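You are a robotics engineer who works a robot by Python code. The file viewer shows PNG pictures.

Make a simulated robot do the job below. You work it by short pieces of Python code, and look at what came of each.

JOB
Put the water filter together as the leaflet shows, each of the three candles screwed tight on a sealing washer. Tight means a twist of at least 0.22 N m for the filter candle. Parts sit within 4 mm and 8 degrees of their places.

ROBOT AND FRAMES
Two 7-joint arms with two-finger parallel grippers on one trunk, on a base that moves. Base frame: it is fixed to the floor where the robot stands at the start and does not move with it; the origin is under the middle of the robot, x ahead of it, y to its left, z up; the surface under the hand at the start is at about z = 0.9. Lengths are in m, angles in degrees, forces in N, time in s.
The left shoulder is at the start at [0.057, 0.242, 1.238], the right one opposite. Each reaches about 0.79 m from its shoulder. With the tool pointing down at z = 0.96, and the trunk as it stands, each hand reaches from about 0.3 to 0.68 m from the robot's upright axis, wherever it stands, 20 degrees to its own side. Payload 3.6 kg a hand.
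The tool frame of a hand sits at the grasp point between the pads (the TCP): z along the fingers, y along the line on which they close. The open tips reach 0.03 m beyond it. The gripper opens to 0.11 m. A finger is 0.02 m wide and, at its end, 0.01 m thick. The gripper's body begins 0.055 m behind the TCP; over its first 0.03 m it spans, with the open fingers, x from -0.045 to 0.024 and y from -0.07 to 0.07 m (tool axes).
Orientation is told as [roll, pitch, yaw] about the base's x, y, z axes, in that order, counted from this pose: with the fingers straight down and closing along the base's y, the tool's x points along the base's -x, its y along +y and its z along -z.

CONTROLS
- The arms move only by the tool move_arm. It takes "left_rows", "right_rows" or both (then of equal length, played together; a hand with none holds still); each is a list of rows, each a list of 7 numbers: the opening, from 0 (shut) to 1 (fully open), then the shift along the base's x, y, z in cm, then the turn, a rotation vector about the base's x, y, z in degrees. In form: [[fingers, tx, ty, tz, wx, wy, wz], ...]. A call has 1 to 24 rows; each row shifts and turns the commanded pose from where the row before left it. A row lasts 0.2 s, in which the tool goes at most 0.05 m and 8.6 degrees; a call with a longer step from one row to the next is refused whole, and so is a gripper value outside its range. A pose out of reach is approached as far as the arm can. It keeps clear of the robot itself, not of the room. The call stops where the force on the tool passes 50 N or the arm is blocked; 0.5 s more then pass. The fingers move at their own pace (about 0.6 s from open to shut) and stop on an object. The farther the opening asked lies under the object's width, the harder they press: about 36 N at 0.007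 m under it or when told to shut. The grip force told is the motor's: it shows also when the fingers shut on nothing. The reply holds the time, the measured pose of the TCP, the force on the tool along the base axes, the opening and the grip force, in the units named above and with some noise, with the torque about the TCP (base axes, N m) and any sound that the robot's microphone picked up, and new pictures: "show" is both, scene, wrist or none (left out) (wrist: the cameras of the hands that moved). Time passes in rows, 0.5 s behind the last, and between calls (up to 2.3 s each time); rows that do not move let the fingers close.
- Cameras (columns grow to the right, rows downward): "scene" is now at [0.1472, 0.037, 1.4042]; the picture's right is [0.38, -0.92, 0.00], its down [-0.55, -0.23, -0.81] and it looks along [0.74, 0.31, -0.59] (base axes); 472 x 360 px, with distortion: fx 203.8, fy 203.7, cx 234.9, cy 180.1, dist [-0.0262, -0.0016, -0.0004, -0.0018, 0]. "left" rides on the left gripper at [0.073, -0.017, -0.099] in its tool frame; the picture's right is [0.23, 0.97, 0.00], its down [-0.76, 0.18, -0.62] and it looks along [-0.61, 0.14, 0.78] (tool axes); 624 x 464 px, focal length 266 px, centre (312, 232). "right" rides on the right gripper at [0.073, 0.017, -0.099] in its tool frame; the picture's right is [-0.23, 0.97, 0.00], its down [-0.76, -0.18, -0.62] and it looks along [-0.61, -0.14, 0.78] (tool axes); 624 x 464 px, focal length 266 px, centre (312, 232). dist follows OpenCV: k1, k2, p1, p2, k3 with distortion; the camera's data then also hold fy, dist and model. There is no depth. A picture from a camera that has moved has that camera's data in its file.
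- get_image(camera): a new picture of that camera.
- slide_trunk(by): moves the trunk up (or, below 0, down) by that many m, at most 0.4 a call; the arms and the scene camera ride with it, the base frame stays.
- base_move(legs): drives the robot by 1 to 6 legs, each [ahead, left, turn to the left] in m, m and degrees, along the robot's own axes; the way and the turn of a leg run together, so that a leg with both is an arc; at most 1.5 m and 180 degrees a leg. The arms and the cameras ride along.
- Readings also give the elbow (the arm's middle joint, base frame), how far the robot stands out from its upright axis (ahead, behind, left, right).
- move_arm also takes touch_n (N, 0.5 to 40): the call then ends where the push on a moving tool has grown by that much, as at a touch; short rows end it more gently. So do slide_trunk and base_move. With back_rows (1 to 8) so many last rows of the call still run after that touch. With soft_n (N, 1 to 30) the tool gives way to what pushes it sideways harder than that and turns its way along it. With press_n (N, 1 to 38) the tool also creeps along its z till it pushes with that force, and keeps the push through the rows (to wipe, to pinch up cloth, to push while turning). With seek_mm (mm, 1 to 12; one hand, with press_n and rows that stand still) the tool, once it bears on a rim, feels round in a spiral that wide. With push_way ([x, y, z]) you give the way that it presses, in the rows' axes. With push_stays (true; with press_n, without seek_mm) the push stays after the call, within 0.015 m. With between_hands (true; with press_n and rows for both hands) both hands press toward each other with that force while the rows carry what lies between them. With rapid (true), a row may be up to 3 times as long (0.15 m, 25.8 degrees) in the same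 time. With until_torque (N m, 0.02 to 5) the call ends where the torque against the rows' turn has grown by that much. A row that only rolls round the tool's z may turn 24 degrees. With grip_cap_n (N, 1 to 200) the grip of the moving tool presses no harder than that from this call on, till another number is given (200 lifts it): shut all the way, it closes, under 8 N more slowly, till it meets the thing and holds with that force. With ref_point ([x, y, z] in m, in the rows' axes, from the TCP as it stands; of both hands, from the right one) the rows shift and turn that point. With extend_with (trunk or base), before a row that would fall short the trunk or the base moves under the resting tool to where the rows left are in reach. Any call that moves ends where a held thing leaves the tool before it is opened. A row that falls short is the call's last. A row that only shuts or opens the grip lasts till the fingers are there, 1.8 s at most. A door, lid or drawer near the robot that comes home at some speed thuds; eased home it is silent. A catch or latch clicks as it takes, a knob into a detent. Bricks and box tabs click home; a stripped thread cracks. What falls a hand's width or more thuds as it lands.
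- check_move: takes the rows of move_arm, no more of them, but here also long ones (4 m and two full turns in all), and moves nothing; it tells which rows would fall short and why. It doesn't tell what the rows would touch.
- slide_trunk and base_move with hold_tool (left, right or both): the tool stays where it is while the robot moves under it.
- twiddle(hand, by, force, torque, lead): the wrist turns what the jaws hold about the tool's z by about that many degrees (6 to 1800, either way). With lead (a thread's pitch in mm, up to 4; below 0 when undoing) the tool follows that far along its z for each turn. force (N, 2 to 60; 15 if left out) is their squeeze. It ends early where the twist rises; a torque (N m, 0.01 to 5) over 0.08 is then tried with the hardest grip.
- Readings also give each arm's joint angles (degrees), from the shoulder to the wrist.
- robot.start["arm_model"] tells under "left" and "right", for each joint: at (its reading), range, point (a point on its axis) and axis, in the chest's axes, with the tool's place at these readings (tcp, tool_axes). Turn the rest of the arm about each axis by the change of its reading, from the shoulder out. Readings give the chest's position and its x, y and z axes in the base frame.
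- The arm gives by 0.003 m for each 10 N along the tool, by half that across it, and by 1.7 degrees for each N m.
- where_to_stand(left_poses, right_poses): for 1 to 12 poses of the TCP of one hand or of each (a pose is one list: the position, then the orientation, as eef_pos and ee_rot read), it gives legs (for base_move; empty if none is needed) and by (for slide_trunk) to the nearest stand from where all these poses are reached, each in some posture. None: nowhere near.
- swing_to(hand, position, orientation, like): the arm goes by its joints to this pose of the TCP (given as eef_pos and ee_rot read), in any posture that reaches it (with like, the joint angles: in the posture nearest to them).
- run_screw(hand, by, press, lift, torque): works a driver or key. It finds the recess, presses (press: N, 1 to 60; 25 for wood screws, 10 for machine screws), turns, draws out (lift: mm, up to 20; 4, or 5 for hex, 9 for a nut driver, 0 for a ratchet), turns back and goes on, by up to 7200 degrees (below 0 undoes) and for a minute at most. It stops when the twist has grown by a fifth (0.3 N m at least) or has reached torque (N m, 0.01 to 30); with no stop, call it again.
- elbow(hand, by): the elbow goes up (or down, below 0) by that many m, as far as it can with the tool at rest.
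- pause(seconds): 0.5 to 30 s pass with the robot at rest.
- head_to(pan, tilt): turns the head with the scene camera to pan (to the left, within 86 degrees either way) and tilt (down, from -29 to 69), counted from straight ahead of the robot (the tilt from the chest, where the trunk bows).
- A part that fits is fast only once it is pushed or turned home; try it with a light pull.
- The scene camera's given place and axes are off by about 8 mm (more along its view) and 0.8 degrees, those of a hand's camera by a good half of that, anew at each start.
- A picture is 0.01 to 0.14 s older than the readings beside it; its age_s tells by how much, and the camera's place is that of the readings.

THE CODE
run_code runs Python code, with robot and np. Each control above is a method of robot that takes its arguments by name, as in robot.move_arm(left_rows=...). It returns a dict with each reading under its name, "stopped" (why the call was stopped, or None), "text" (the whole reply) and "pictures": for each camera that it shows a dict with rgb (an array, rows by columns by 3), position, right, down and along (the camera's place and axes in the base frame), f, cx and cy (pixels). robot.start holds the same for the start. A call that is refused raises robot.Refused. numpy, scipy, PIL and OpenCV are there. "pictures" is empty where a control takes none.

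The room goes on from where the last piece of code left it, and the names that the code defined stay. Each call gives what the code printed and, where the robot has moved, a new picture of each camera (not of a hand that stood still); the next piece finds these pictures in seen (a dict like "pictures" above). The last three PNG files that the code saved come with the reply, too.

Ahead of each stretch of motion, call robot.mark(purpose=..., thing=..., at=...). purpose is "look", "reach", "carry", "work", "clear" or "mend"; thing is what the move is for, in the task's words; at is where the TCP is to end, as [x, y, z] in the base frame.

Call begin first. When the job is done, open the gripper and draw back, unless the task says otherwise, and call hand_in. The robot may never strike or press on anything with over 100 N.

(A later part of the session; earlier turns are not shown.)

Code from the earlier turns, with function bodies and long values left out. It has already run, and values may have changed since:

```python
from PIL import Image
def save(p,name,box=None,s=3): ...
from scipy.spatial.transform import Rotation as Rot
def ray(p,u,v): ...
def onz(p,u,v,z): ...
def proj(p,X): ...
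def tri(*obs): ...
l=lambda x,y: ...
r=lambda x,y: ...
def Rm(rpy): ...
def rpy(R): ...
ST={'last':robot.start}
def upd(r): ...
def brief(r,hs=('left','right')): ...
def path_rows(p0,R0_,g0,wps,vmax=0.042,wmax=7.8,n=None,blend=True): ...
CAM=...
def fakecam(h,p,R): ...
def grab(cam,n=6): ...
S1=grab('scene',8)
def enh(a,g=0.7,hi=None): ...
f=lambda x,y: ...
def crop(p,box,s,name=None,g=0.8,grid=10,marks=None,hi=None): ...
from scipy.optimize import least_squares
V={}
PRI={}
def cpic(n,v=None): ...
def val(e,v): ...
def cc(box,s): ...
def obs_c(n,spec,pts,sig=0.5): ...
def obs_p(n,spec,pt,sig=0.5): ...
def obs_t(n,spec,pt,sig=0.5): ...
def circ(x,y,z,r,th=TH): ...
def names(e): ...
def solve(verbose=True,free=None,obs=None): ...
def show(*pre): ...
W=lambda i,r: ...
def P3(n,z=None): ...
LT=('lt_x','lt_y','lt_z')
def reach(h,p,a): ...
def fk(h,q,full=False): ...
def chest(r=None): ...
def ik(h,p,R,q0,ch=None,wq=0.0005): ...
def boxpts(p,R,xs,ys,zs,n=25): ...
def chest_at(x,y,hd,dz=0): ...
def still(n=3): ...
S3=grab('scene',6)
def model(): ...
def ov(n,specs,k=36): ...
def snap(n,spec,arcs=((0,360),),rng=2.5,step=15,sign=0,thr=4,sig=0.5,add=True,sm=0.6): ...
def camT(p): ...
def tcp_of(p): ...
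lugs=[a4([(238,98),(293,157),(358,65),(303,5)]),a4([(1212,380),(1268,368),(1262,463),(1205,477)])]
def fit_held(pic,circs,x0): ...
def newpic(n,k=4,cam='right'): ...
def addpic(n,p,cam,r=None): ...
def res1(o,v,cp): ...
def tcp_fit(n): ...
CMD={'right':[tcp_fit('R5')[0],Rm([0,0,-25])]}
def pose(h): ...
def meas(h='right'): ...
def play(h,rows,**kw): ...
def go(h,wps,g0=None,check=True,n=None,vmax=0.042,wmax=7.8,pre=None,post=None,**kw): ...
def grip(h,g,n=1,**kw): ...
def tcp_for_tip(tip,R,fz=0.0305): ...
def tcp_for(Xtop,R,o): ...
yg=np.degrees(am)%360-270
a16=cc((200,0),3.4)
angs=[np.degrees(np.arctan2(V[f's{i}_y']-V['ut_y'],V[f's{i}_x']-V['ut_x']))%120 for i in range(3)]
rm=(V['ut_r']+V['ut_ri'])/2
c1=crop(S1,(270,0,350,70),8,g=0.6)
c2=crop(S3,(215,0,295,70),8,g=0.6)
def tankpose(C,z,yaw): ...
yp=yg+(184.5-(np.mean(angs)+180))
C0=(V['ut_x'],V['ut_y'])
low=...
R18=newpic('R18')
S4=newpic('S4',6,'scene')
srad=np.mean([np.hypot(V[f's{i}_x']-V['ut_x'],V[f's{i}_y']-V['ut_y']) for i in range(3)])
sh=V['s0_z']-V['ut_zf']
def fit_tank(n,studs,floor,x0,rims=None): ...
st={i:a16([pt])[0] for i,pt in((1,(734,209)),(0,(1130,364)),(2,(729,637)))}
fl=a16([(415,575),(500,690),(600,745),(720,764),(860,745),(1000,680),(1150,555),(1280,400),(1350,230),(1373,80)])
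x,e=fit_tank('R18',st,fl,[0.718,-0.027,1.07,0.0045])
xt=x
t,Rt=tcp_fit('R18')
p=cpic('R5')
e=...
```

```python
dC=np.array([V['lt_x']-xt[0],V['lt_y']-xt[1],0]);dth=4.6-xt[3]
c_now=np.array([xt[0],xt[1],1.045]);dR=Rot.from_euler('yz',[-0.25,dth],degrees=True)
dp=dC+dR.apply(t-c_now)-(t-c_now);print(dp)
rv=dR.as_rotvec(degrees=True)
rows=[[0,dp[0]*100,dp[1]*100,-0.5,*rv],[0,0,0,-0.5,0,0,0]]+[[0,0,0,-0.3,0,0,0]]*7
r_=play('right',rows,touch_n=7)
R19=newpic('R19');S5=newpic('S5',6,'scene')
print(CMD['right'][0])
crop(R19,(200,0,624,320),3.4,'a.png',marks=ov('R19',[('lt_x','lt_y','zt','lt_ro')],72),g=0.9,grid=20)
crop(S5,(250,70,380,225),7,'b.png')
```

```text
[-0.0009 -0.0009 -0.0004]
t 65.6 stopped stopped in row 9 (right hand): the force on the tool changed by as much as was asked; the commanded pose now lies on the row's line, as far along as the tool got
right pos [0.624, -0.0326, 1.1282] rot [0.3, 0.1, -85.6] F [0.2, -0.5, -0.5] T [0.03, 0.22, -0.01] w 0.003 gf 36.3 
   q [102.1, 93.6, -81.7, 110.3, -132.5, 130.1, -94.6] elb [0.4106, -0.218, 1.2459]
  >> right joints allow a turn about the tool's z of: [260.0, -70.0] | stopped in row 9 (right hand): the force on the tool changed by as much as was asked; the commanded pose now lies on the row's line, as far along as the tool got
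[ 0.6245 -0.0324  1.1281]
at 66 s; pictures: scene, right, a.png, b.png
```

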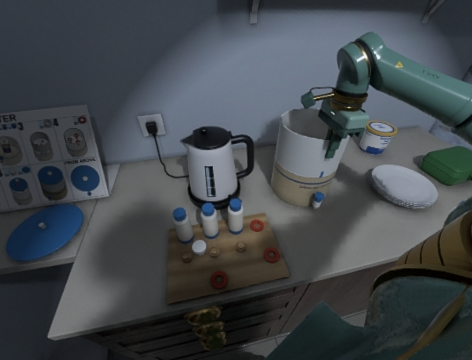

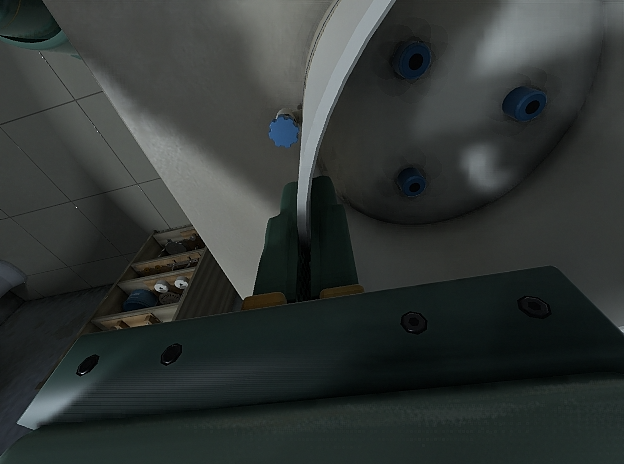

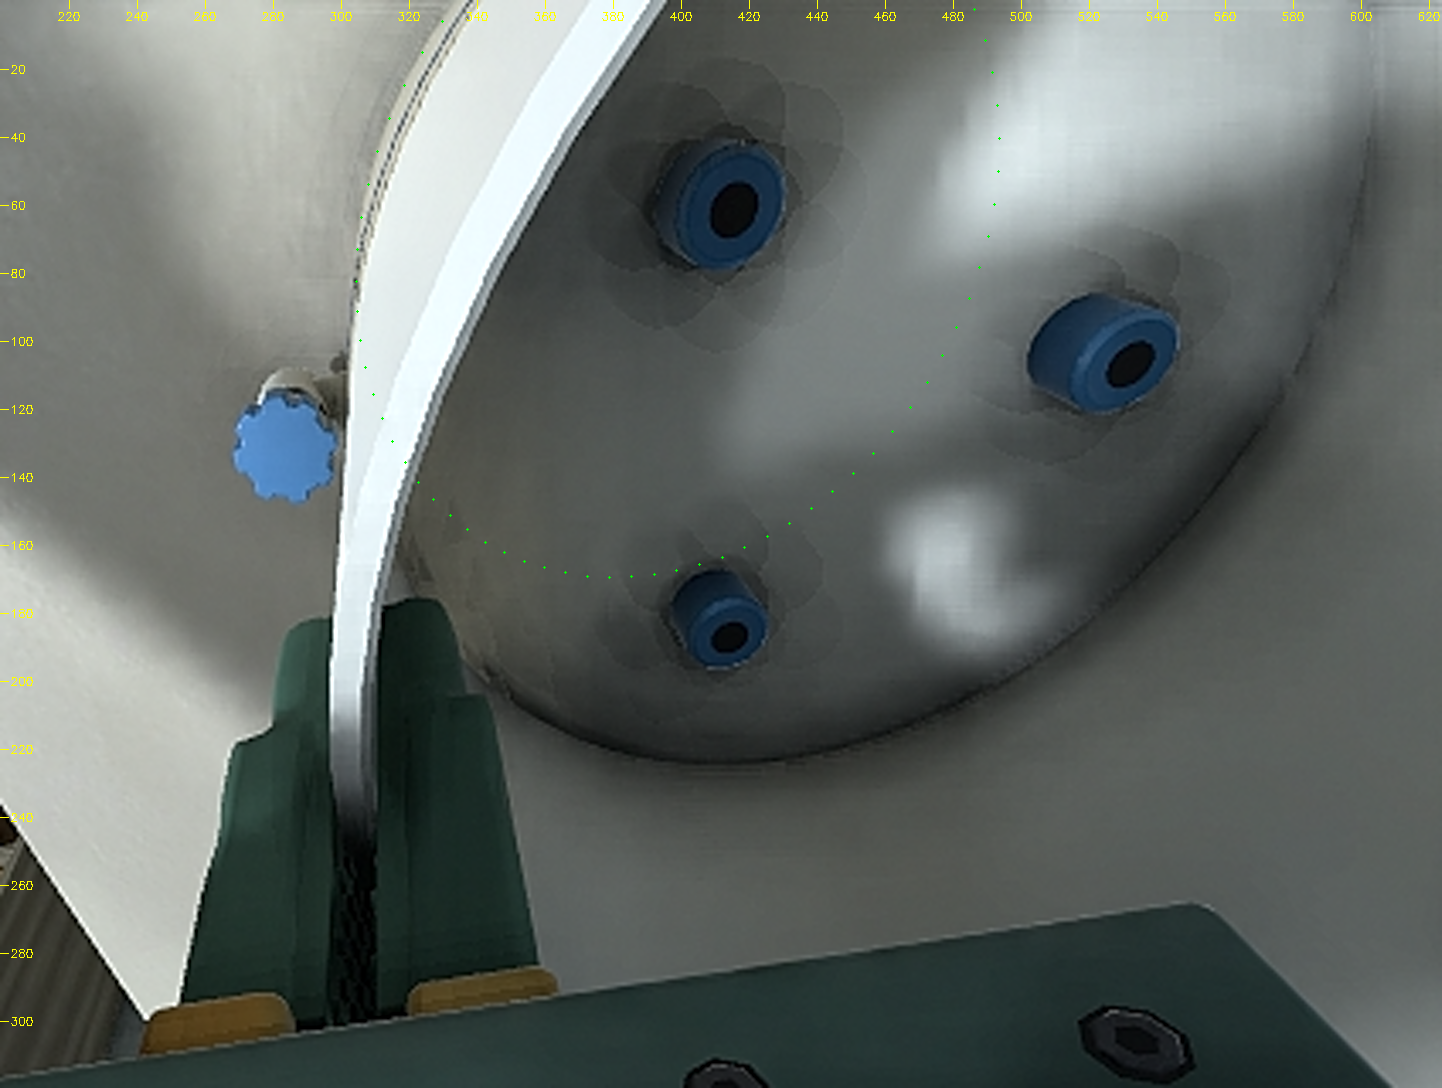

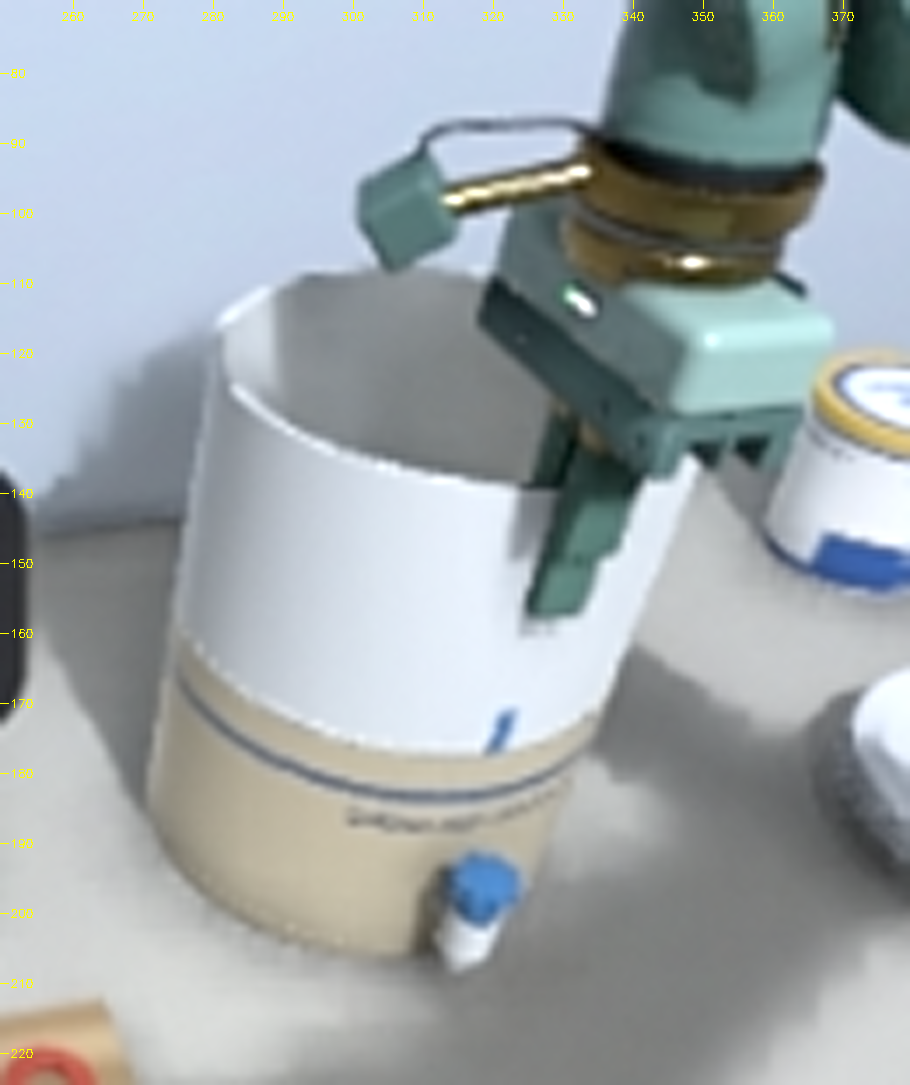

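```python
robot.mark(purpose='clear',thing='upper tank',at=[0.6245,-0.0324,1.228])
grip('right',0.25)
r_=upd(robot.slide_trunk(by=0.10));print(r_['text'])
CMD['right']=list(meas())
R20=newpic('R20');S6=newpic('S6',6,'scene')
crop(R20,(200,0,624,320),3.4,'a.png',g=0.9,grid=20)
def hand_pts(h='right',w=0.04,boss=True):
    P_=[]
    def box(xs,ys,zs,d=0.006):
        g=np.stack(np.meshgrid(*[np.linspace(a,b,max(2,int((b-a)/d)+1)) for a,b in(xs,ys,zs)],indexing='ij'),-1).reshape(-1,3)
        m=np.zeros(len(g),bool)
        for i,(a,b) in enumerate((xs,ys,zs)): m|=np.isclose(g[:,i],a)|np.isclose(g[:,i],b)
        return g[m]
    out={'body':box((-.024,.024),(-.059,.059),(-.095,-.055)),'boss':box((-.045,-.02),(-.04,.04),(-.095,-.062))}
    out['fing']=np.vstack([box((-.011,.011),(w/2,w/2+.011),(0.0,.0305)),box((-.011,.011),(-w/2-.011,-w/2),(0.0,.0305)),box((-.013,.013),(w/2,w/2+.016),(-.055,0.01)),box((-.013,.013),(-w/2-.016,-w/2),(-.055,0.01))])
    o,A=CAM[h];out['cam']=o+box((-.0145,.0145),(-.0145,.0145),(-.028,0.001))@A
    th=np.linspace(0,2*np.pi,40);out['collar']=np.vstack([circ(0,0,z,.04,th) for z in(-.105,-.125,-.16)])
    return out
HP=hand_pts()
t,Rt=tcp_fit('R19')
crop(S5,(285,60,380,165),9,'b.png',marks=[proj(cpic('S5'),t+HP[k]@Rt.T)[::2] for k in('cam','boss')])
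t,Rt=tcp_fit('R1')
crop(S1,(300,60,440,170),7,'c.png',marks=[proj(cpic('S1'),t+HP[k]@Rt.T)[::2] for k in('cam',)])
```

```text
t 66.1 stopped None
right pos [0.6242, -0.0324, 1.1278] rot [0.2, 0.1, -85.6] F [1.0, 0.5, 0.6] T [-0.02, -0.02, -0.01] w 0.0282 gf 0.0 
   q [102.1, 93.5, -81.8, 110.2, -132.4, 130.1, -94.6] elb [0.4106, -0.218, 1.2459]
  >> right joints allow a turn about the tool's z of: [260.0, -70.0]
   cmd [ 0.6245 -0.0324  1.1281] meas-cmd mm [ 0.3  0.2 -0.4] deg [-0.01  0.1   0.01]
time_s: 67.8
left_eef_pos: [0.1229, 0.7371, 1.2098]
left_ee_rot: [-0.1, -5.3, 34.7]
left_ft_force: [-0.4, 0.3, -0.4]
left_wrist_torque: [0.01, 0.0, 0.04]
left_width: 0.1101
left_grip_force: 0.1
left_joint angles: [36.9, 106.9, -30.1, 131.5, 130.2, -96.7, 66.5]
left_elbow: [-0.1797, 0.7108, 1.4183]
right_eef_pos: [0.6242, -0.0335, 1.2266]
right_ee_rot: [0.3, 0.1, -85.6]
right_ft_force: [-0.5, -0.4, -0.9]
right_wrist_torque: [-0.04, 0.06, 0.02]
right_width: 0.0282
right_grip_force: 0.1
right_joint angles: [77.4, 90.0, -60.9, 106.5, -132.8, 129.5, -94.5]
right_elbow: [0.412, -0.2195, 1.349]
trunk travel left (down, up): [-0.457, 0.306]
robot x, y, heading: [0.08, 0.2322, 29.8]
stands out: [0.413, 0.321, 0.618, 0.613]
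chest position: [0.0938, 0.2384, 1.3432]
chest axes: [[0.8666, 0.497, -0.0447], [-0.4975, 0.8675, 0.0001], [0.0388, 0.0221, 0.999]]
head pan, tilt: [-36.1, 42.1]
at 68 s; pictures: scene, right, left, a.png, b.png, c.png
```

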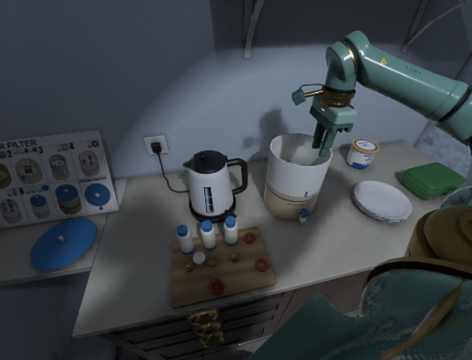

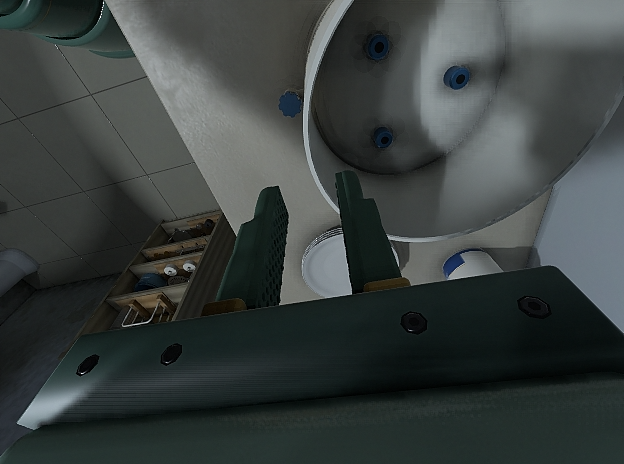

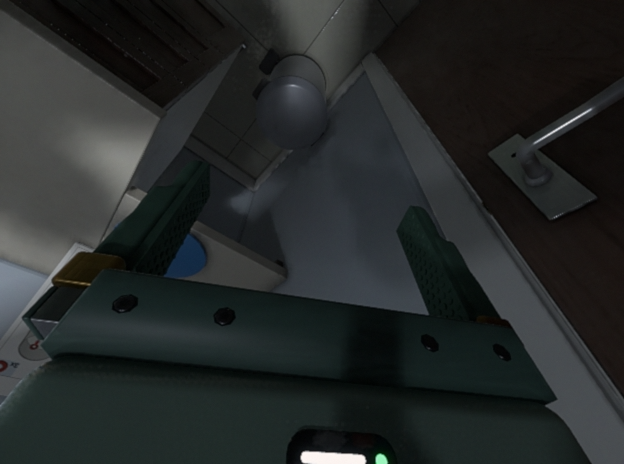

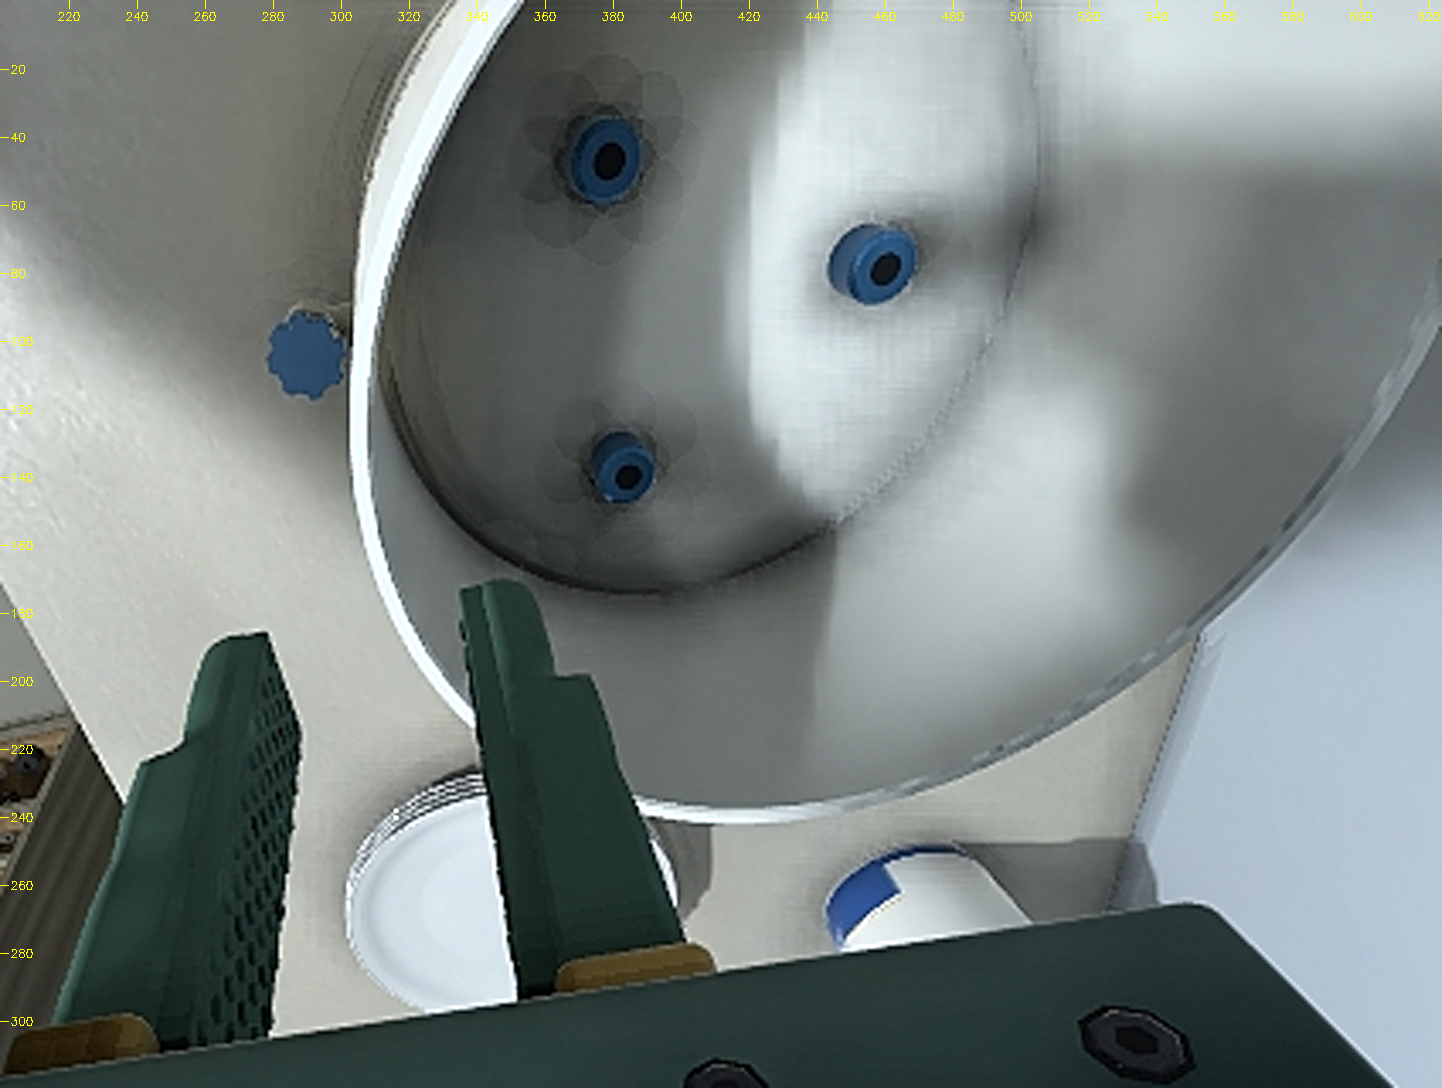

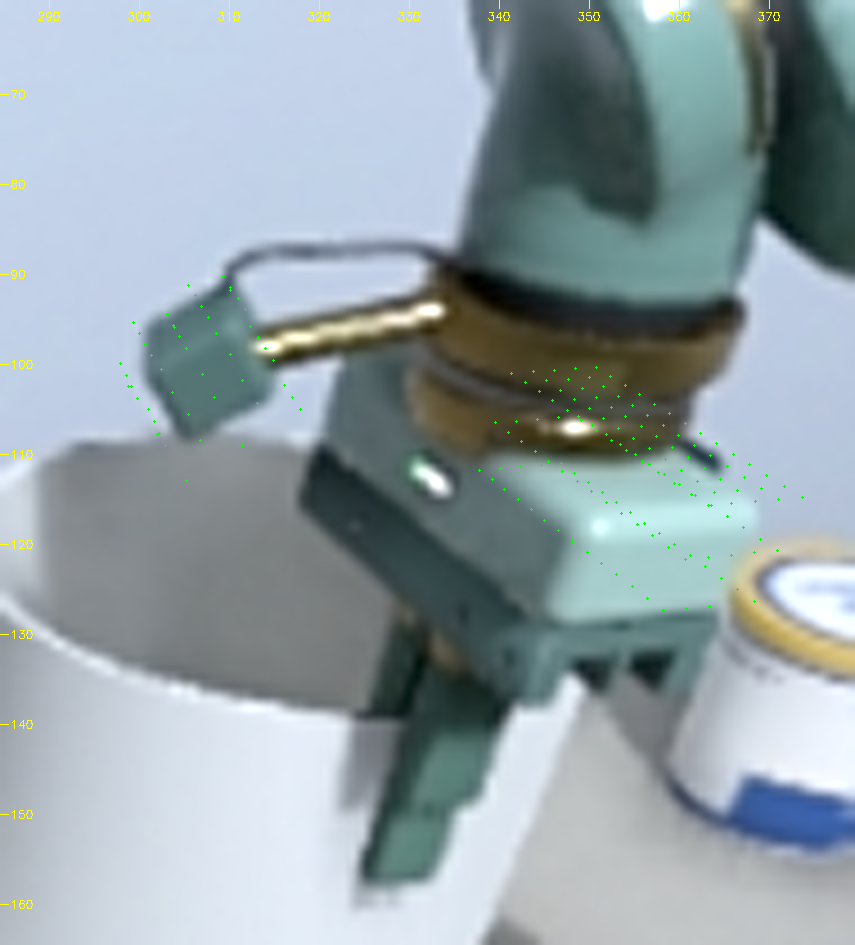

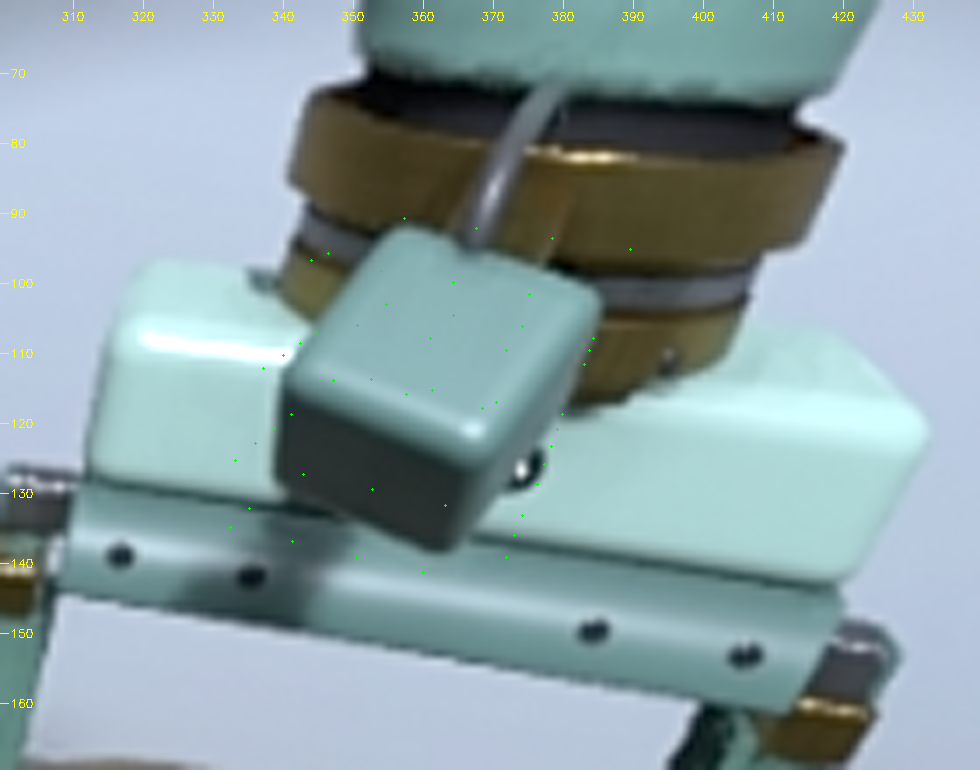

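```python
V.update(g_x=V['lt_x'],g_y=V['lt_y'],g_z=1.1465,g_zf=1.0265,g_zs=1.043,g_sh=0.0162)
PRI['g_sh']=(0.0162,0.001)
for i in range(3):
    a=np.radians(4.6+120*i);V[f't{i}_x']=V['g_x']+0.047*np.cos(a);V[f't{i}_y']=V['g_y']+0.047*np.sin(a)
def ST_(i,r=None,dz=None):
    s_=(f't{i}_x',f't{i}_y',('g_zf','g_sh') if dz is None else ('g_zf',dz))
    return s_+((r,) if r else ())
G=('g_x','g_y')
for i,pt in((1,(610,161)),(0,(886,269)),(2,(629,477))): obs_p('R20',ST_(i),a16([pt]),0.4)
for i,pt in((1,(734,209)),(0,(1130,364)),(2,(729,637))): obs_p('R19',ST_(i),a16([pt]),0.6)
obs_p('R20',P3('tap','tk_z'),a16([(307,355)]),0.4);obs_p('R19',P3('tap','tk_z'),a16([(285,450)]),0.4)
obs_c('R20',G+('g_z','ut_r'),a16([(350,450),(362,540),(400,635),(470,725),(660,820),(780,823),(900,803),(1050,738),(1200,635),(1330,490),(1440,320)]),0.7)
obs_c('R20',G+('g_z','ut_ri'),a16([(520,8),(450,115),(395,250),(369,400),(369,470),(382,550),(418,635),(470,700),(660,802),(780,805),(900,785)]),0.7)
obs_c('R20',G+('g_zf','ut_ri'),a16([(395,400),(440,490),(520,565),(630,591),(740,572),(840,520),(930,430),(1000,310),(1037,160)]),1.0)
obs_c('R20',ST_(0,'s_r',0.0),a16([(828,268),(842,235),(870,224)]));obs_c('R20',ST_(2,'s_r',0.0),a16([(592,465),(602,440),(625,432)]))
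solve(False);show('g_','t0','t1','t2','lt','ut_r');print({k:round(V[k],4) for k in V if k.startswith(('R20.j','R19.j'))})
for i in range(3):
    d=np.array([V[f't{i}_x']-V['g_x'],V[f't{i}_y']-V['g_y']]);print(i,np.hypot(*d),np.degrees(np.arctan2(d[1],d[0]))%360)
def clear_tank(p,R,HP):
    out={}
    for k,X in HP.items():
        Y=p+X@R.T;r=np.hypot(Y[:,0]-V['g_x'],Y[:,1]-V['g_y']);dr=np.maximum(np.maximum(V['ut_ri']-r,r-V['ut_r']),0);dz=np.maximum(Y[:,2]-V['g_z'],0)
        out[k]=round(float(np.hypot(dr,dz).min()*1000),1)
    return out
def leanR(i,yaw,lean):
    a=np.arctan2(V[f't{i}_y']-V['g_y'],V[f't{i}_x']-V['g_x']);u=np.array([np.cos(a),np.sin(a),0])
    return Rot.from_rotvec(np.cross(u,[0,0,1])*np.radians(lean)).as_matrix()@Rm([0,0,yaw])
HP=hand_pts(w=0.048)
for i,yaws in((2,(-115,-100)),(0,(-175,-150,-120,-90,-40)),(1,(-55,-75,-100,-145))):
    for yw in yaws:
        for ln in(8,11,14):
            R=leanR(i,yw,ln);tip=np.array([V[f't{i}_x'],V[f't{i}_y'],V['g_zf']+0.009]);print(i,yw,ln,clear_tank(tcp_for_tip(tip,R),R,HP))
```

```text
g_x=0.7181(0.6), g_y=-0.0269(0.7), g_z=1.1476(1.2), g_zf=1.0266(1.5), g_zs=1.0430(0.0), g_sh=0.0168(0.7)
t0_x=0.7655(0.8), t0_y=-0.0232(0.7)
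t1_x=0.6921(0.6), t1_y=0.0118(0.6)
t2_x=0.6985(0.6), t2_y=-0.0696(0.8)
lt_x=0.7186(0.4), lt_y=-0.0268(0.5), lt_z=1.0239(0.8), lt_ro=0.0966(0.3), lt_ri=0.0881(0.3), lt_zf=0.9126(1.3), lt_rc=0.0893(0.4), lt_zc=1.0200(0.0)
ut_r=0.0955(0.3), ut_ri=0.0919(0.3)
{'R19.j0': -0.0001, 'R19.j1': 0.0002, 'R19.j2': 0.0006, 'R19.j3': -0.0002, 'R19.j4': -0.0002, 'R19.j5': -0.0, 'R20.j0': 0.0002, 'R20.j1': 0.0, 'R20.j2': -0.0004, 'R20.j3': -0.0006, 'R20.j4': -0.0005, 'R20.j5': -0.0006}
0 0.04762437272445498 4.425389938427711
1 0.04664487894765309 123.85851600427345
2 0.04700453314630299 245.3518156316021
2 -115 8 {'body': 8.4, 'boss': 3.6, 'fing': 22.1, 'cam': 20.0, 'collar': 36.8}
2 -115 11 {'body': 11.7, 'boss': 8.2, 'fing': 23.1, 'cam': 11.5, 'collar': 42.6}
2 -115 14 {'body': 14.7, 'boss': 12.7, 'fing': 24.1, 'cam': 2.8, 'collar': 48.6}
2 -100 8 {'body': 3.0, 'boss': 0.5, 'fing': 16.5, 'cam': 20.7, 'collar': 36.8}
2 -100 11 {'body': 6.8, 'boss': 5.5, 'fing': 17.6, 'cam': 11.6, 'collar': 42.6}
2 -100 14 {'body': 10.6, 'boss': 10.5, 'fing': 18.7, 'cam': 2.7, 'collar': 48.6}
0 -175 8 {'body': 7.9, 'boss': 48.9, 'fing': 21.5, 'cam': 25.4, 'collar': 36.4}
0 -175 11 {'body': 11.2, 'boss': 46.8, 'fing': 22.5, 'cam': 24.7, 'collar': 42.1}
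0 -175 14 {'body': 14.3, 'boss': 43.9, 'fing': 23.5, 'cam': 24.5, 'collar': 48.1}
0 -150 8 {'body': 0.0, 'boss': 35.2, 'fing': 12.4, 'cam': 25.5, 'collar': 36.4}
0 -150 11 {'body': 3.3, 'boss': 36.0, 'fing': 13.6, 'cam': 24.8, 'collar': 42.1}
0 -150 14 {'body': 7.6, 'boss': 36.3, 'fing': 14.9, 'cam': 24.6, 'collar': 48.1}
0 -120 8 {'body': 0.0, 'boss': 18.8, 'fing': 6.4, 'cam': 19.0, 'collar': 36.4}
0 -120 11 {'body': 0.0, 'boss': 21.5, 'fing': 7.8, 'cam': 17.5, 'collar': 42.1}
0 -120 14 {'body': 3.6, 'boss': 23.9, 'fing': 9.3, 'cam': 17.3, 'collar': 48.1}
0 -90 8 {'body': 0.0, 'boss': 6.4, 'fing': 6.1, 'cam': 8.3, 'collar': 36.4}
0 -90 11 {'body': 0.0, 'boss': 10.6, 'fing': 7.5, 'cam': 7.8, 'collar': 42.1}
0 -90 14 {'body': 4.0, 'boss': 14.7, 'fing': 9.0, 'cam': 7.1, 'collar': 48.1}
0 -40 8 {'body': 0.0, 'boss': 0.0, 'fing': 8.0, 'cam': 10.7, 'collar': 36.4}
0 -40 11 {'body': 0.0, 'boss': 2.9, 'fing': 9.3, 'cam': 8.4, 'collar': 42.1}
0 -40 14 {'body': 4.5, 'boss': 8.3, 'fing': 10.7, 'cam': 5.0, 'collar': 48.1}
1 -55 8 {'body': 8.4, 'boss': 48.8, 'fing': 22.1, 'cam': 25.0, 'collar': 37.0}
1 -55 11 {'body': 11.6, 'boss': 46.2, 'fing': 23.1, 'cam': 24.3, 'collar': 42.9}
1 -55 14 {'body': 14.7, 'boss': 43.2, 'fing': 24.0, 'cam': 24.4, 'collar': 48.9}
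1 -75 8 {'body': 1.9, 'boss': 39.4, 'fing': 15.4, 'cam': 21.3, 'collar': 37.0}
1 -75 11 {'body': 5.9, 'boss': 39.3, 'fing': 16.5, 'cam': 20.2, 'collar': 42.8}
1 -75 14 {'body': 9.9, 'boss': 38.2, 'fing': 17.7, 'cam': 20.2, 'collar': 48.9}
1 -100 8 {'body': 0.0, 'boss': 25.2, 'fing': 9.0, 'cam': 13.2, 'collar': 37.0}
1 -100 11 {'body': 0.7, 'boss': 27.2, 'fing': 10.4, 'cam': 12.4, 'collar': 42.9}
1 -100 14 {'body': 5.5, 'boss': 28.8, 'fing': 11.8, 'cam': 12.5, 'collar': 48.9}
1 -145 8 {'body': 0.0, 'boss': 6.2, 'fing': 7.4, 'cam': 6.2, 'collar': 37.0}
1 -145 11 {'body': 0.3, 'boss': 10.5, 'fing': 8.8, 'cam': 5.6, 'collar': 42.9}
1 -145 14 {'body': 5.2, 'boss': 14.7, 'fing': 10.3, 'cam': 5.1, 'collar': 48.9}
at 68 s; pictures: none, as the robot has not moved
```

```python
FZ=0.0305
def wpos(i,h): return np.array([V[f'w{i}_x'],V[f'w{i}_y'],V['zb']+FZ+h])
def clear_candles(p,R,HP,which=(1,2,3)):
    Y=p+np.vstack(list(HP.values()))@R.T;m=1
    for i in which:
        r=np.hypot(Y[:,0]-V[f'c{i}_x'],Y[:,1]-V[f'c{i}_y'])
        for rr,zz in((0.0215,1.0),(0.0155,1.017)): m=min(m,np.hypot(np.maximum(r-rr,0),np.maximum(Y[:,2]-zz,0)).min())
    return round(m*1000,1)
HPw=hand_pts(w=0.054)
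for yw in(-105,-115,-125,-135): print(yw,clear_candles(wpos(3,0),Rm([0,0,yw]),HPw))
robot.mark(purpose='reach',thing='sealing washer',at=list(wpos(3,0)))
yw=-120
go('right',[([0.585,0.07,1.19],[0,0,-100],0.4),(wpos(3,0.14)+[0,-0.008,0],[0,0,-115],0.48),(wpos(3,0.07),[0,0,yw],0.48),(wpos(3,0.018),[0,0,yw],0.48)],vmax=0.04)
R21=newpic('R21');crop(R21,(180,60,440,290),5,'a.png',marks=ov('R21',[W(3,'w_ro'),W(3,'w_ri')],36),g=0.7)
```

```text
-105 14.0
-115 10.1
-125 4.6
-135 0.0
t 70.6 stopped None
right pos [0.5634, 0.1535, 0.956] rot [-0.2, 0.2, -119.9] F [0.9, 1.3, -0.3] T [-0.01, 0.0, 0.02] w 0.052 gf 0.0 
   q [44.7, 58.7, -66.6, 107.5, -146.5, 94.9, -12.6] elb [0.4698, -0.1121, 1.2125]
  >> right joints allow a turn about the tool's z of: [200.0, -170.0]
   cmd [0.5634 0.1523 0.9564] meas-cmd mm [-0.2  1.1 -0.4] deg [0.23 0.09 0.15]
at 71 s; pictures: scene, right, a.png
```

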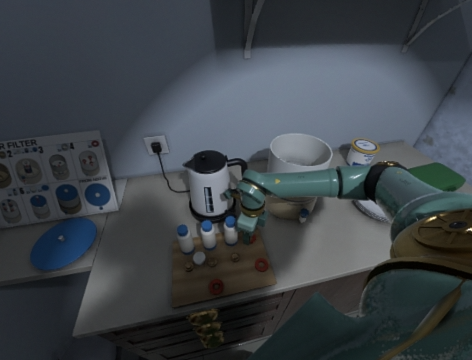

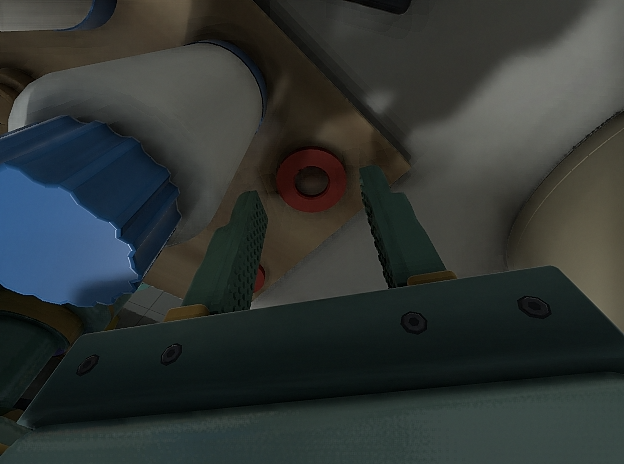

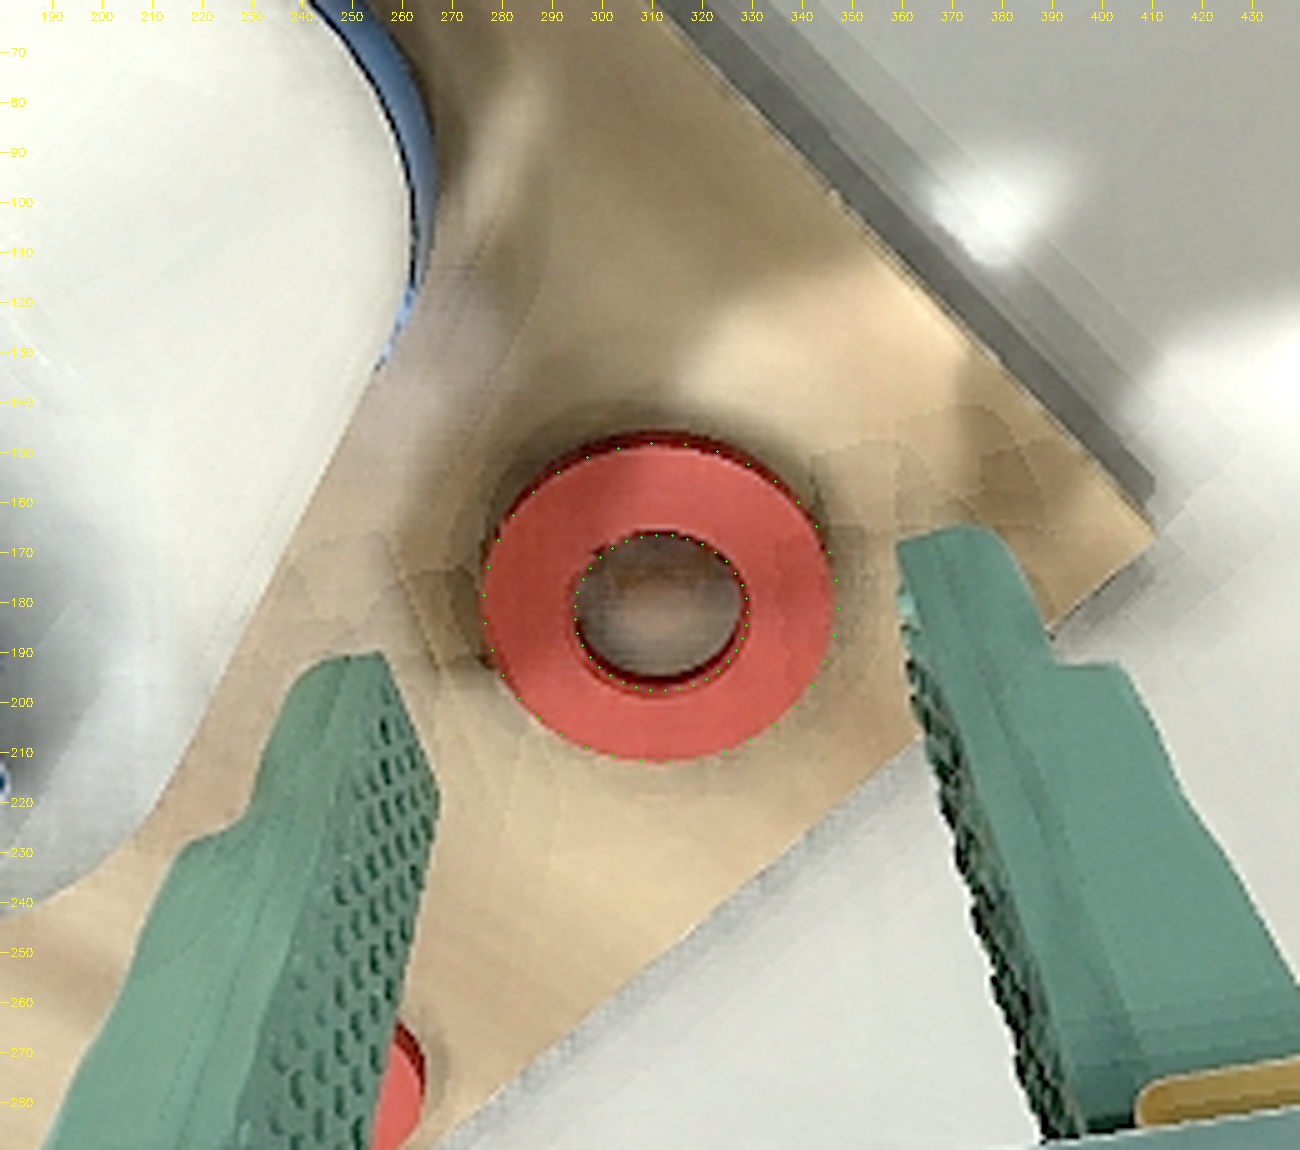

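```python
def refine_washer(n,i):
    snap(n,W(i,'w_ro'),rng=2,step=15,sig=0.6);snap(n,W(i,'w_ri'),rng=2,step=30,sig=0.7);solve(False)
    t=tcp_fit(n)[0];print('washer',V[f'w{i}_x'],V[f'w{i}_y'],'tcp',t,'cmd',CMD['right'][0]);CMD['right'][0]=t
refine_washer('R21',3)
r_=go('right',[(wpos(3,0.006),[0,0,-114],0.46)],n=2,post=[[0.46,0,0,-0.2,0,0,0]]*5,touch_n=3)
print('tip z',CMD['right'][0][2]-FZ,'zb',V['zb'])
```

```text
washer 0.5632925434790903 0.15229346636044305 tcp [0.5634 0.1532 0.9564] cmd [0.5634 0.1523 0.9564]
t 72.7 stopped stopped in row 7 (right hand): the force on the tool changed by as much as was asked; the commanded pose now lies on the row's line, as far along as the tool got
right pos [0.5627, 0.152, 0.9366] rot [-0.2, 0.0, -113.8] F [-0.4, -1.1, 1.1] T [-0.06, -0.02, -0.02] w 0.0509 gf 0.1 
   q [44.0, 57.7, -68.2, 105.1, -146.5, 91.9, -17.8] elb [0.4724, -0.1134, 1.2077]
  >> right joints allow a turn about the tool's z of: [200.0, -170.0] | stopped in row 7 (right hand): the force on the tool changed by as much as was asked; the commanded pose now lies on the row's line, as far along as the tool got
tip z 0.9073095829410713 zb 0.9078579100011627
at 73 s; pictures: scene, right
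```

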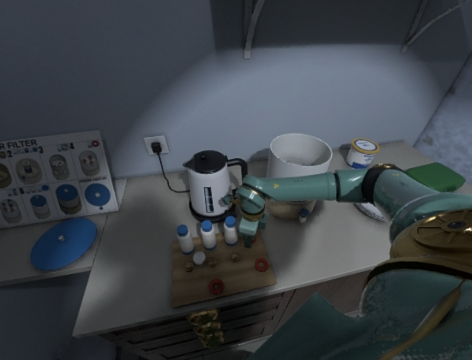

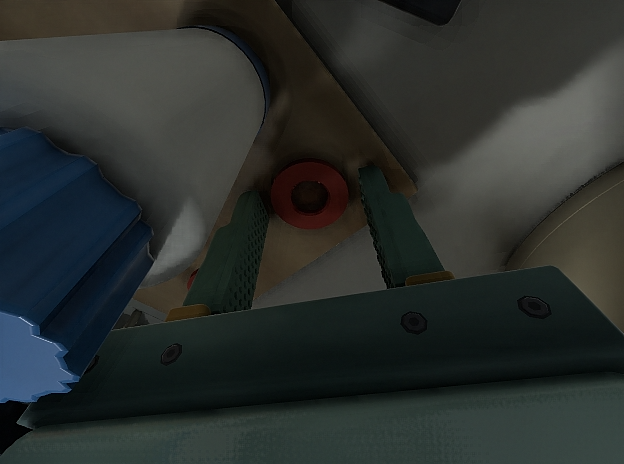

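```python
def path_clear(rows,HP,extra=None):
    p,R=pose('right');m={}
    for w in rows:
        for a in(0.5,1):
            pp=p+a*np.array(w[1:4])/100;RR=Rot.from_rotvec(a*np.array(w[4:7]),degrees=True).as_matrix()@R
            for k,v in clear_tank(pp,RR,HP).items(): m[k]=min(m.get(k,1e9),v)
        p,R=pp,RR
    return m
def stud(i,h): return np.array([V[f't{i}_x'],V[f't{i}_y'],V['g_zf']+V['g_sh']+h])
def carry_washer(i,yaw,lean,via):
    R=leanR(i,yaw,lean);p0,R0_=pose('right')
    ph=tcp_for_tip(stud(i,0.014),R)
    wps=[(p0+[0,0,0.035],R0_,0)]+via+[(ph+[0,0,0.07],R,0),(ph,R,0)]
    rows=path_rows(p0,R0_,0,wps,vmax=0.04)
    c=path_clear(rows,hand_pts(w=0.041));print(len(rows),c)
    assert min(c.values())>6
    robot.mark(purpose='carry',thing='sealing washer',at=list(tcp_for_tip(stud(i,-0.007),R)))
    return go('right',wps,vmax=0.04)
grip('right',0,grip_cap_n=10)
assert 0.036<ST['last']['right_width']<0.043
carry_washer(2,-115,10,[(np.array([0.565,0.135,1.06]),Rm([0,0,-114]),0),(np.array([0.60,0.06,1.195]),leanR(2,-115,3),0),(np.array([0.675,-0.035,1.205]),leanR(2,-115,8),0)])
R22=newpic('R22');crop(R22,(230,110,400,260),7,'a.png',marks=ov('R22',[ST_(2,'s_r'),ST_(2,'s_r',0.0)],36),g=0.7)
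```

```text
t 74.1 stopped None
right pos [0.5627, 0.1523, 0.9366] rot [-0.2, -0.1, -113.8] F [-0.4, -0.7, -0.1] T [-0.04, 0.03, -0.01] w 0.0383 gf 8.5 
   q [44.0, 57.6, -68.2, 105.1, -146.6, 92.0, -17.8] elb [0.471, -0.1111, 1.2069]
  >> right joints allow a turn about the tool's z of: [200.0, -170.0]
   cmd [0.5628 0.1518 0.9378] meas-cmd mm [ 0.   0.3 -0. ] deg [-0.07  0.03 -0.02]
15 {'body': 10.6, 'boss': 10.9, 'fing': 18.3, 'cam': 30.3, 'collar': 58.0}
t 77.5 stopped None
right pos [0.7016, -0.0653, 1.0872] rot [0.0, -10.1, -115.0] F [0.6, -0.2, 0.0] T [0.04, 0.02, -0.01] w 0.0383 gf 8.8 
   q [66.5, 76.0, -69.5, 80.9, -137.9, 113.7, -68.5] elb [0.4597, -0.1691, 1.3069]
  >> right joints allow a turn about the tool's z of: [250.0, -100.0]
   cmd [ 0.7007 -0.0647  1.0874] meas-cmd mm [ 0.9 -1.2 -0.6] deg [-0.06  0.13 -0.08]
at 78 s; pictures: scene, right, a.png
```

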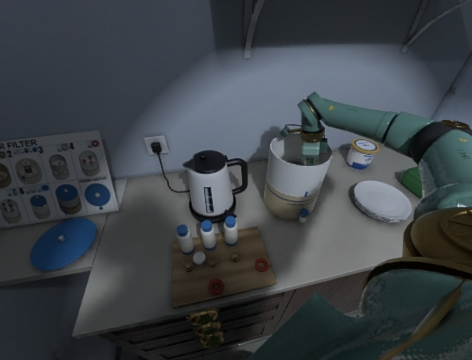

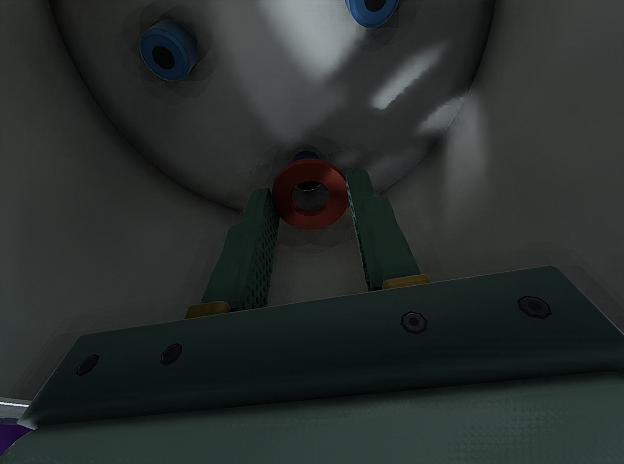

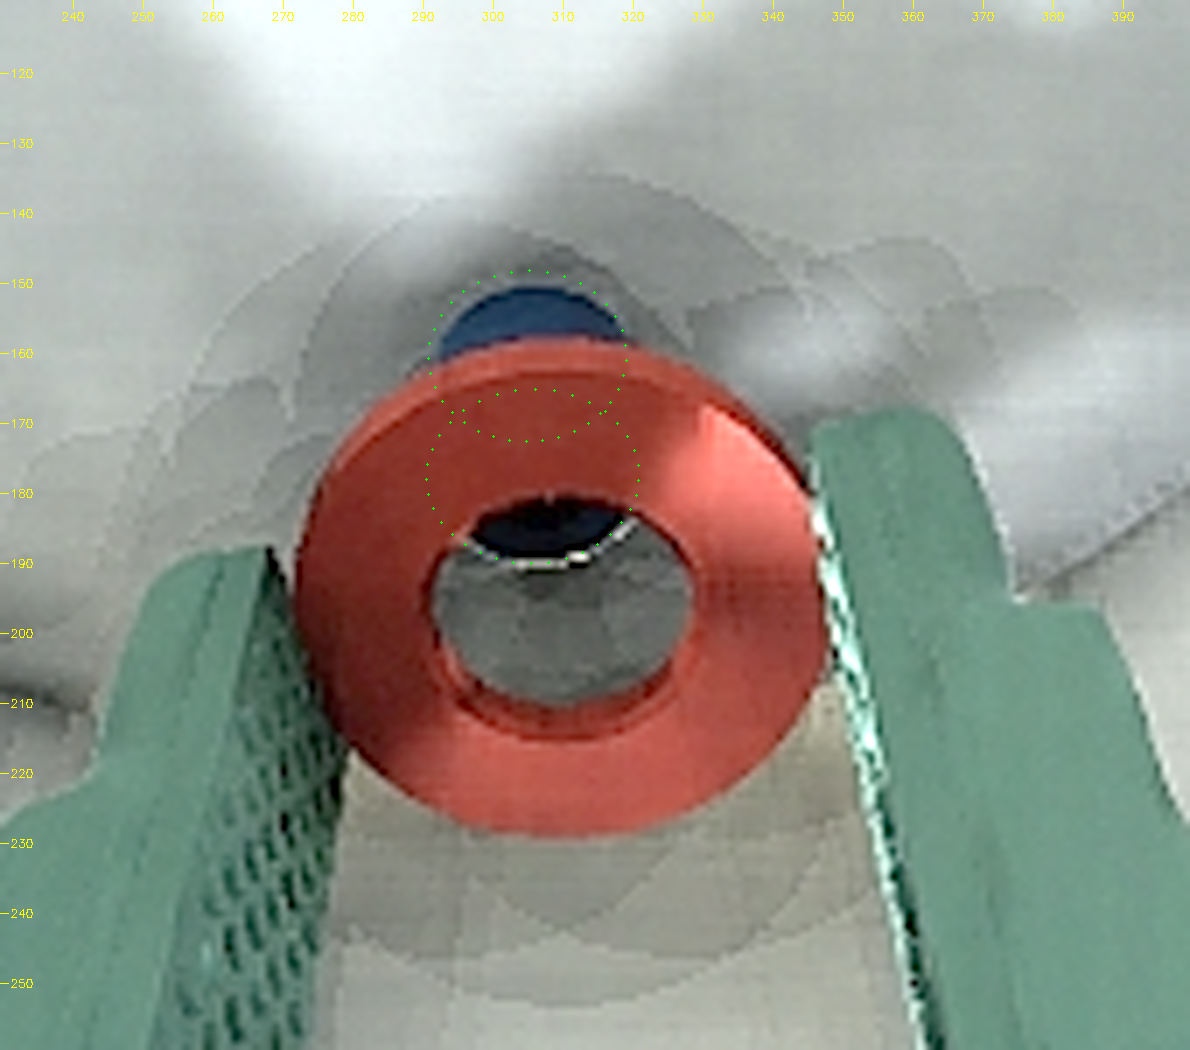

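```python
a22=cc((230,110),7)
def fit_tool(n,circs,x0=(0,0,0.0275),tilt=False):
    p=cpic(n);t,R=tcp_fit(n)
    q=dict(p);q['position']=R.T@(p['position']-t)
    for k in('right','down','along'): q[k]=R.T@p[k]
    def F(x):
        q2=dict(q);Q=Rot.from_rotvec([0,x[3]*10,0]).as_matrix() if tilt else np.eye(3)
        q2['position']=Q.T@(q['position']-x[:3])
        for k in('right','down','along'): q2[k]=Q.T@q[k]
        return np.concatenate([res1(('c',0,(0.,0.,dz,r),np.array(pts),1),V,{0:q2}) for dz,r,pts in circs])
    so=least_squares(F,list(x0)+([0] if tilt else []),x_scale=0.001);return so.x,np.sqrt((so.fun**2).mean())
HW=[(0,V['w_ro'],a22([(294,605),(320,500),(400,412),(540,371),(680,395),(780,470),(829,600),(800,715),(700,805),(560,838),(440,815),(345,745)])),
    (0,V['w_ri'],a22([(422,615),(450,545),(550,495),(650,520),(699,605),(665,695),(560,741),(465,710)]))]
print(fit_tool('R22',HW),fit_tool('R22',HW,tilt=True))
obs_c('R22',ST_(2,'s_r',0.0),a22([(440,350),(470,308),(530,286),(590,302),(622,338)]),0.5)
obs_c('R22',ST_(2,'s_r'),a22([(470,548),(535,568),(600,552),(632,522)]),0.6)
V['s_rh']=0.0042
e1=snap('R22',ST_(1,'s_rh'),rng=4,step=30,sig=0.6,sign=1,thr=1.5)
solve(False);show('g_','t0','t1','t2','s_');print({k:round(V[k],4) for k in V if k.startswith(('R22.j'))})
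crop(R22,(120,0,420,240),4.5,'a.png',marks=ov('R22',[ST_(i,'s_r') for i in range(3)]+[ST_(i,'s_r',0.0) for i in range(3)]+[ST_(1,'s_rh'),ST_(0,'s_rh')],36),g=0.7,grid=20)
t,R=tcp_fit('R22');ow=fit_tool('R22',HW)[0];c=t+R@(ow+[0,0,0.0015]);print(c,stud(2,0)-c)
```

```text
(array([-0.0004, -0.0002,  0.027 ]), np.float64(0.7047055561364811)) (array([-0.0009, -0.0003,  0.028 , -0.003 ]), np.float64(0.6802343411367461))
g_x=0.7179(0.5), g_y=-0.0272(0.6), g_z=1.1475(1.1), g_zf=1.0263(1.3), g_zs=1.0430(0.0), g_sh=0.0164(0.5)
t0_x=0.7655(0.7), t0_y=-0.0236(0.6)
t1_x=0.6920(0.5), t1_y=0.0115(0.5)
t2_x=0.6983(0.5), t2_y=-0.0700(0.6)
s_r=0.0084(0.1), s_rh=0.0040(0.1)
{'R22.j0': -0.0003, 'R22.j1': -0.0005, 'R22.j2': -0.0013, 'R22.j3': 0.0003, 'R22.j4': -0.0002, 'R22.j5': 0.0001}
[ 0.6997 -0.0701  1.059 ] [-0.0014  0.0001 -0.0162]
at 78 s; pictures: a.png
```

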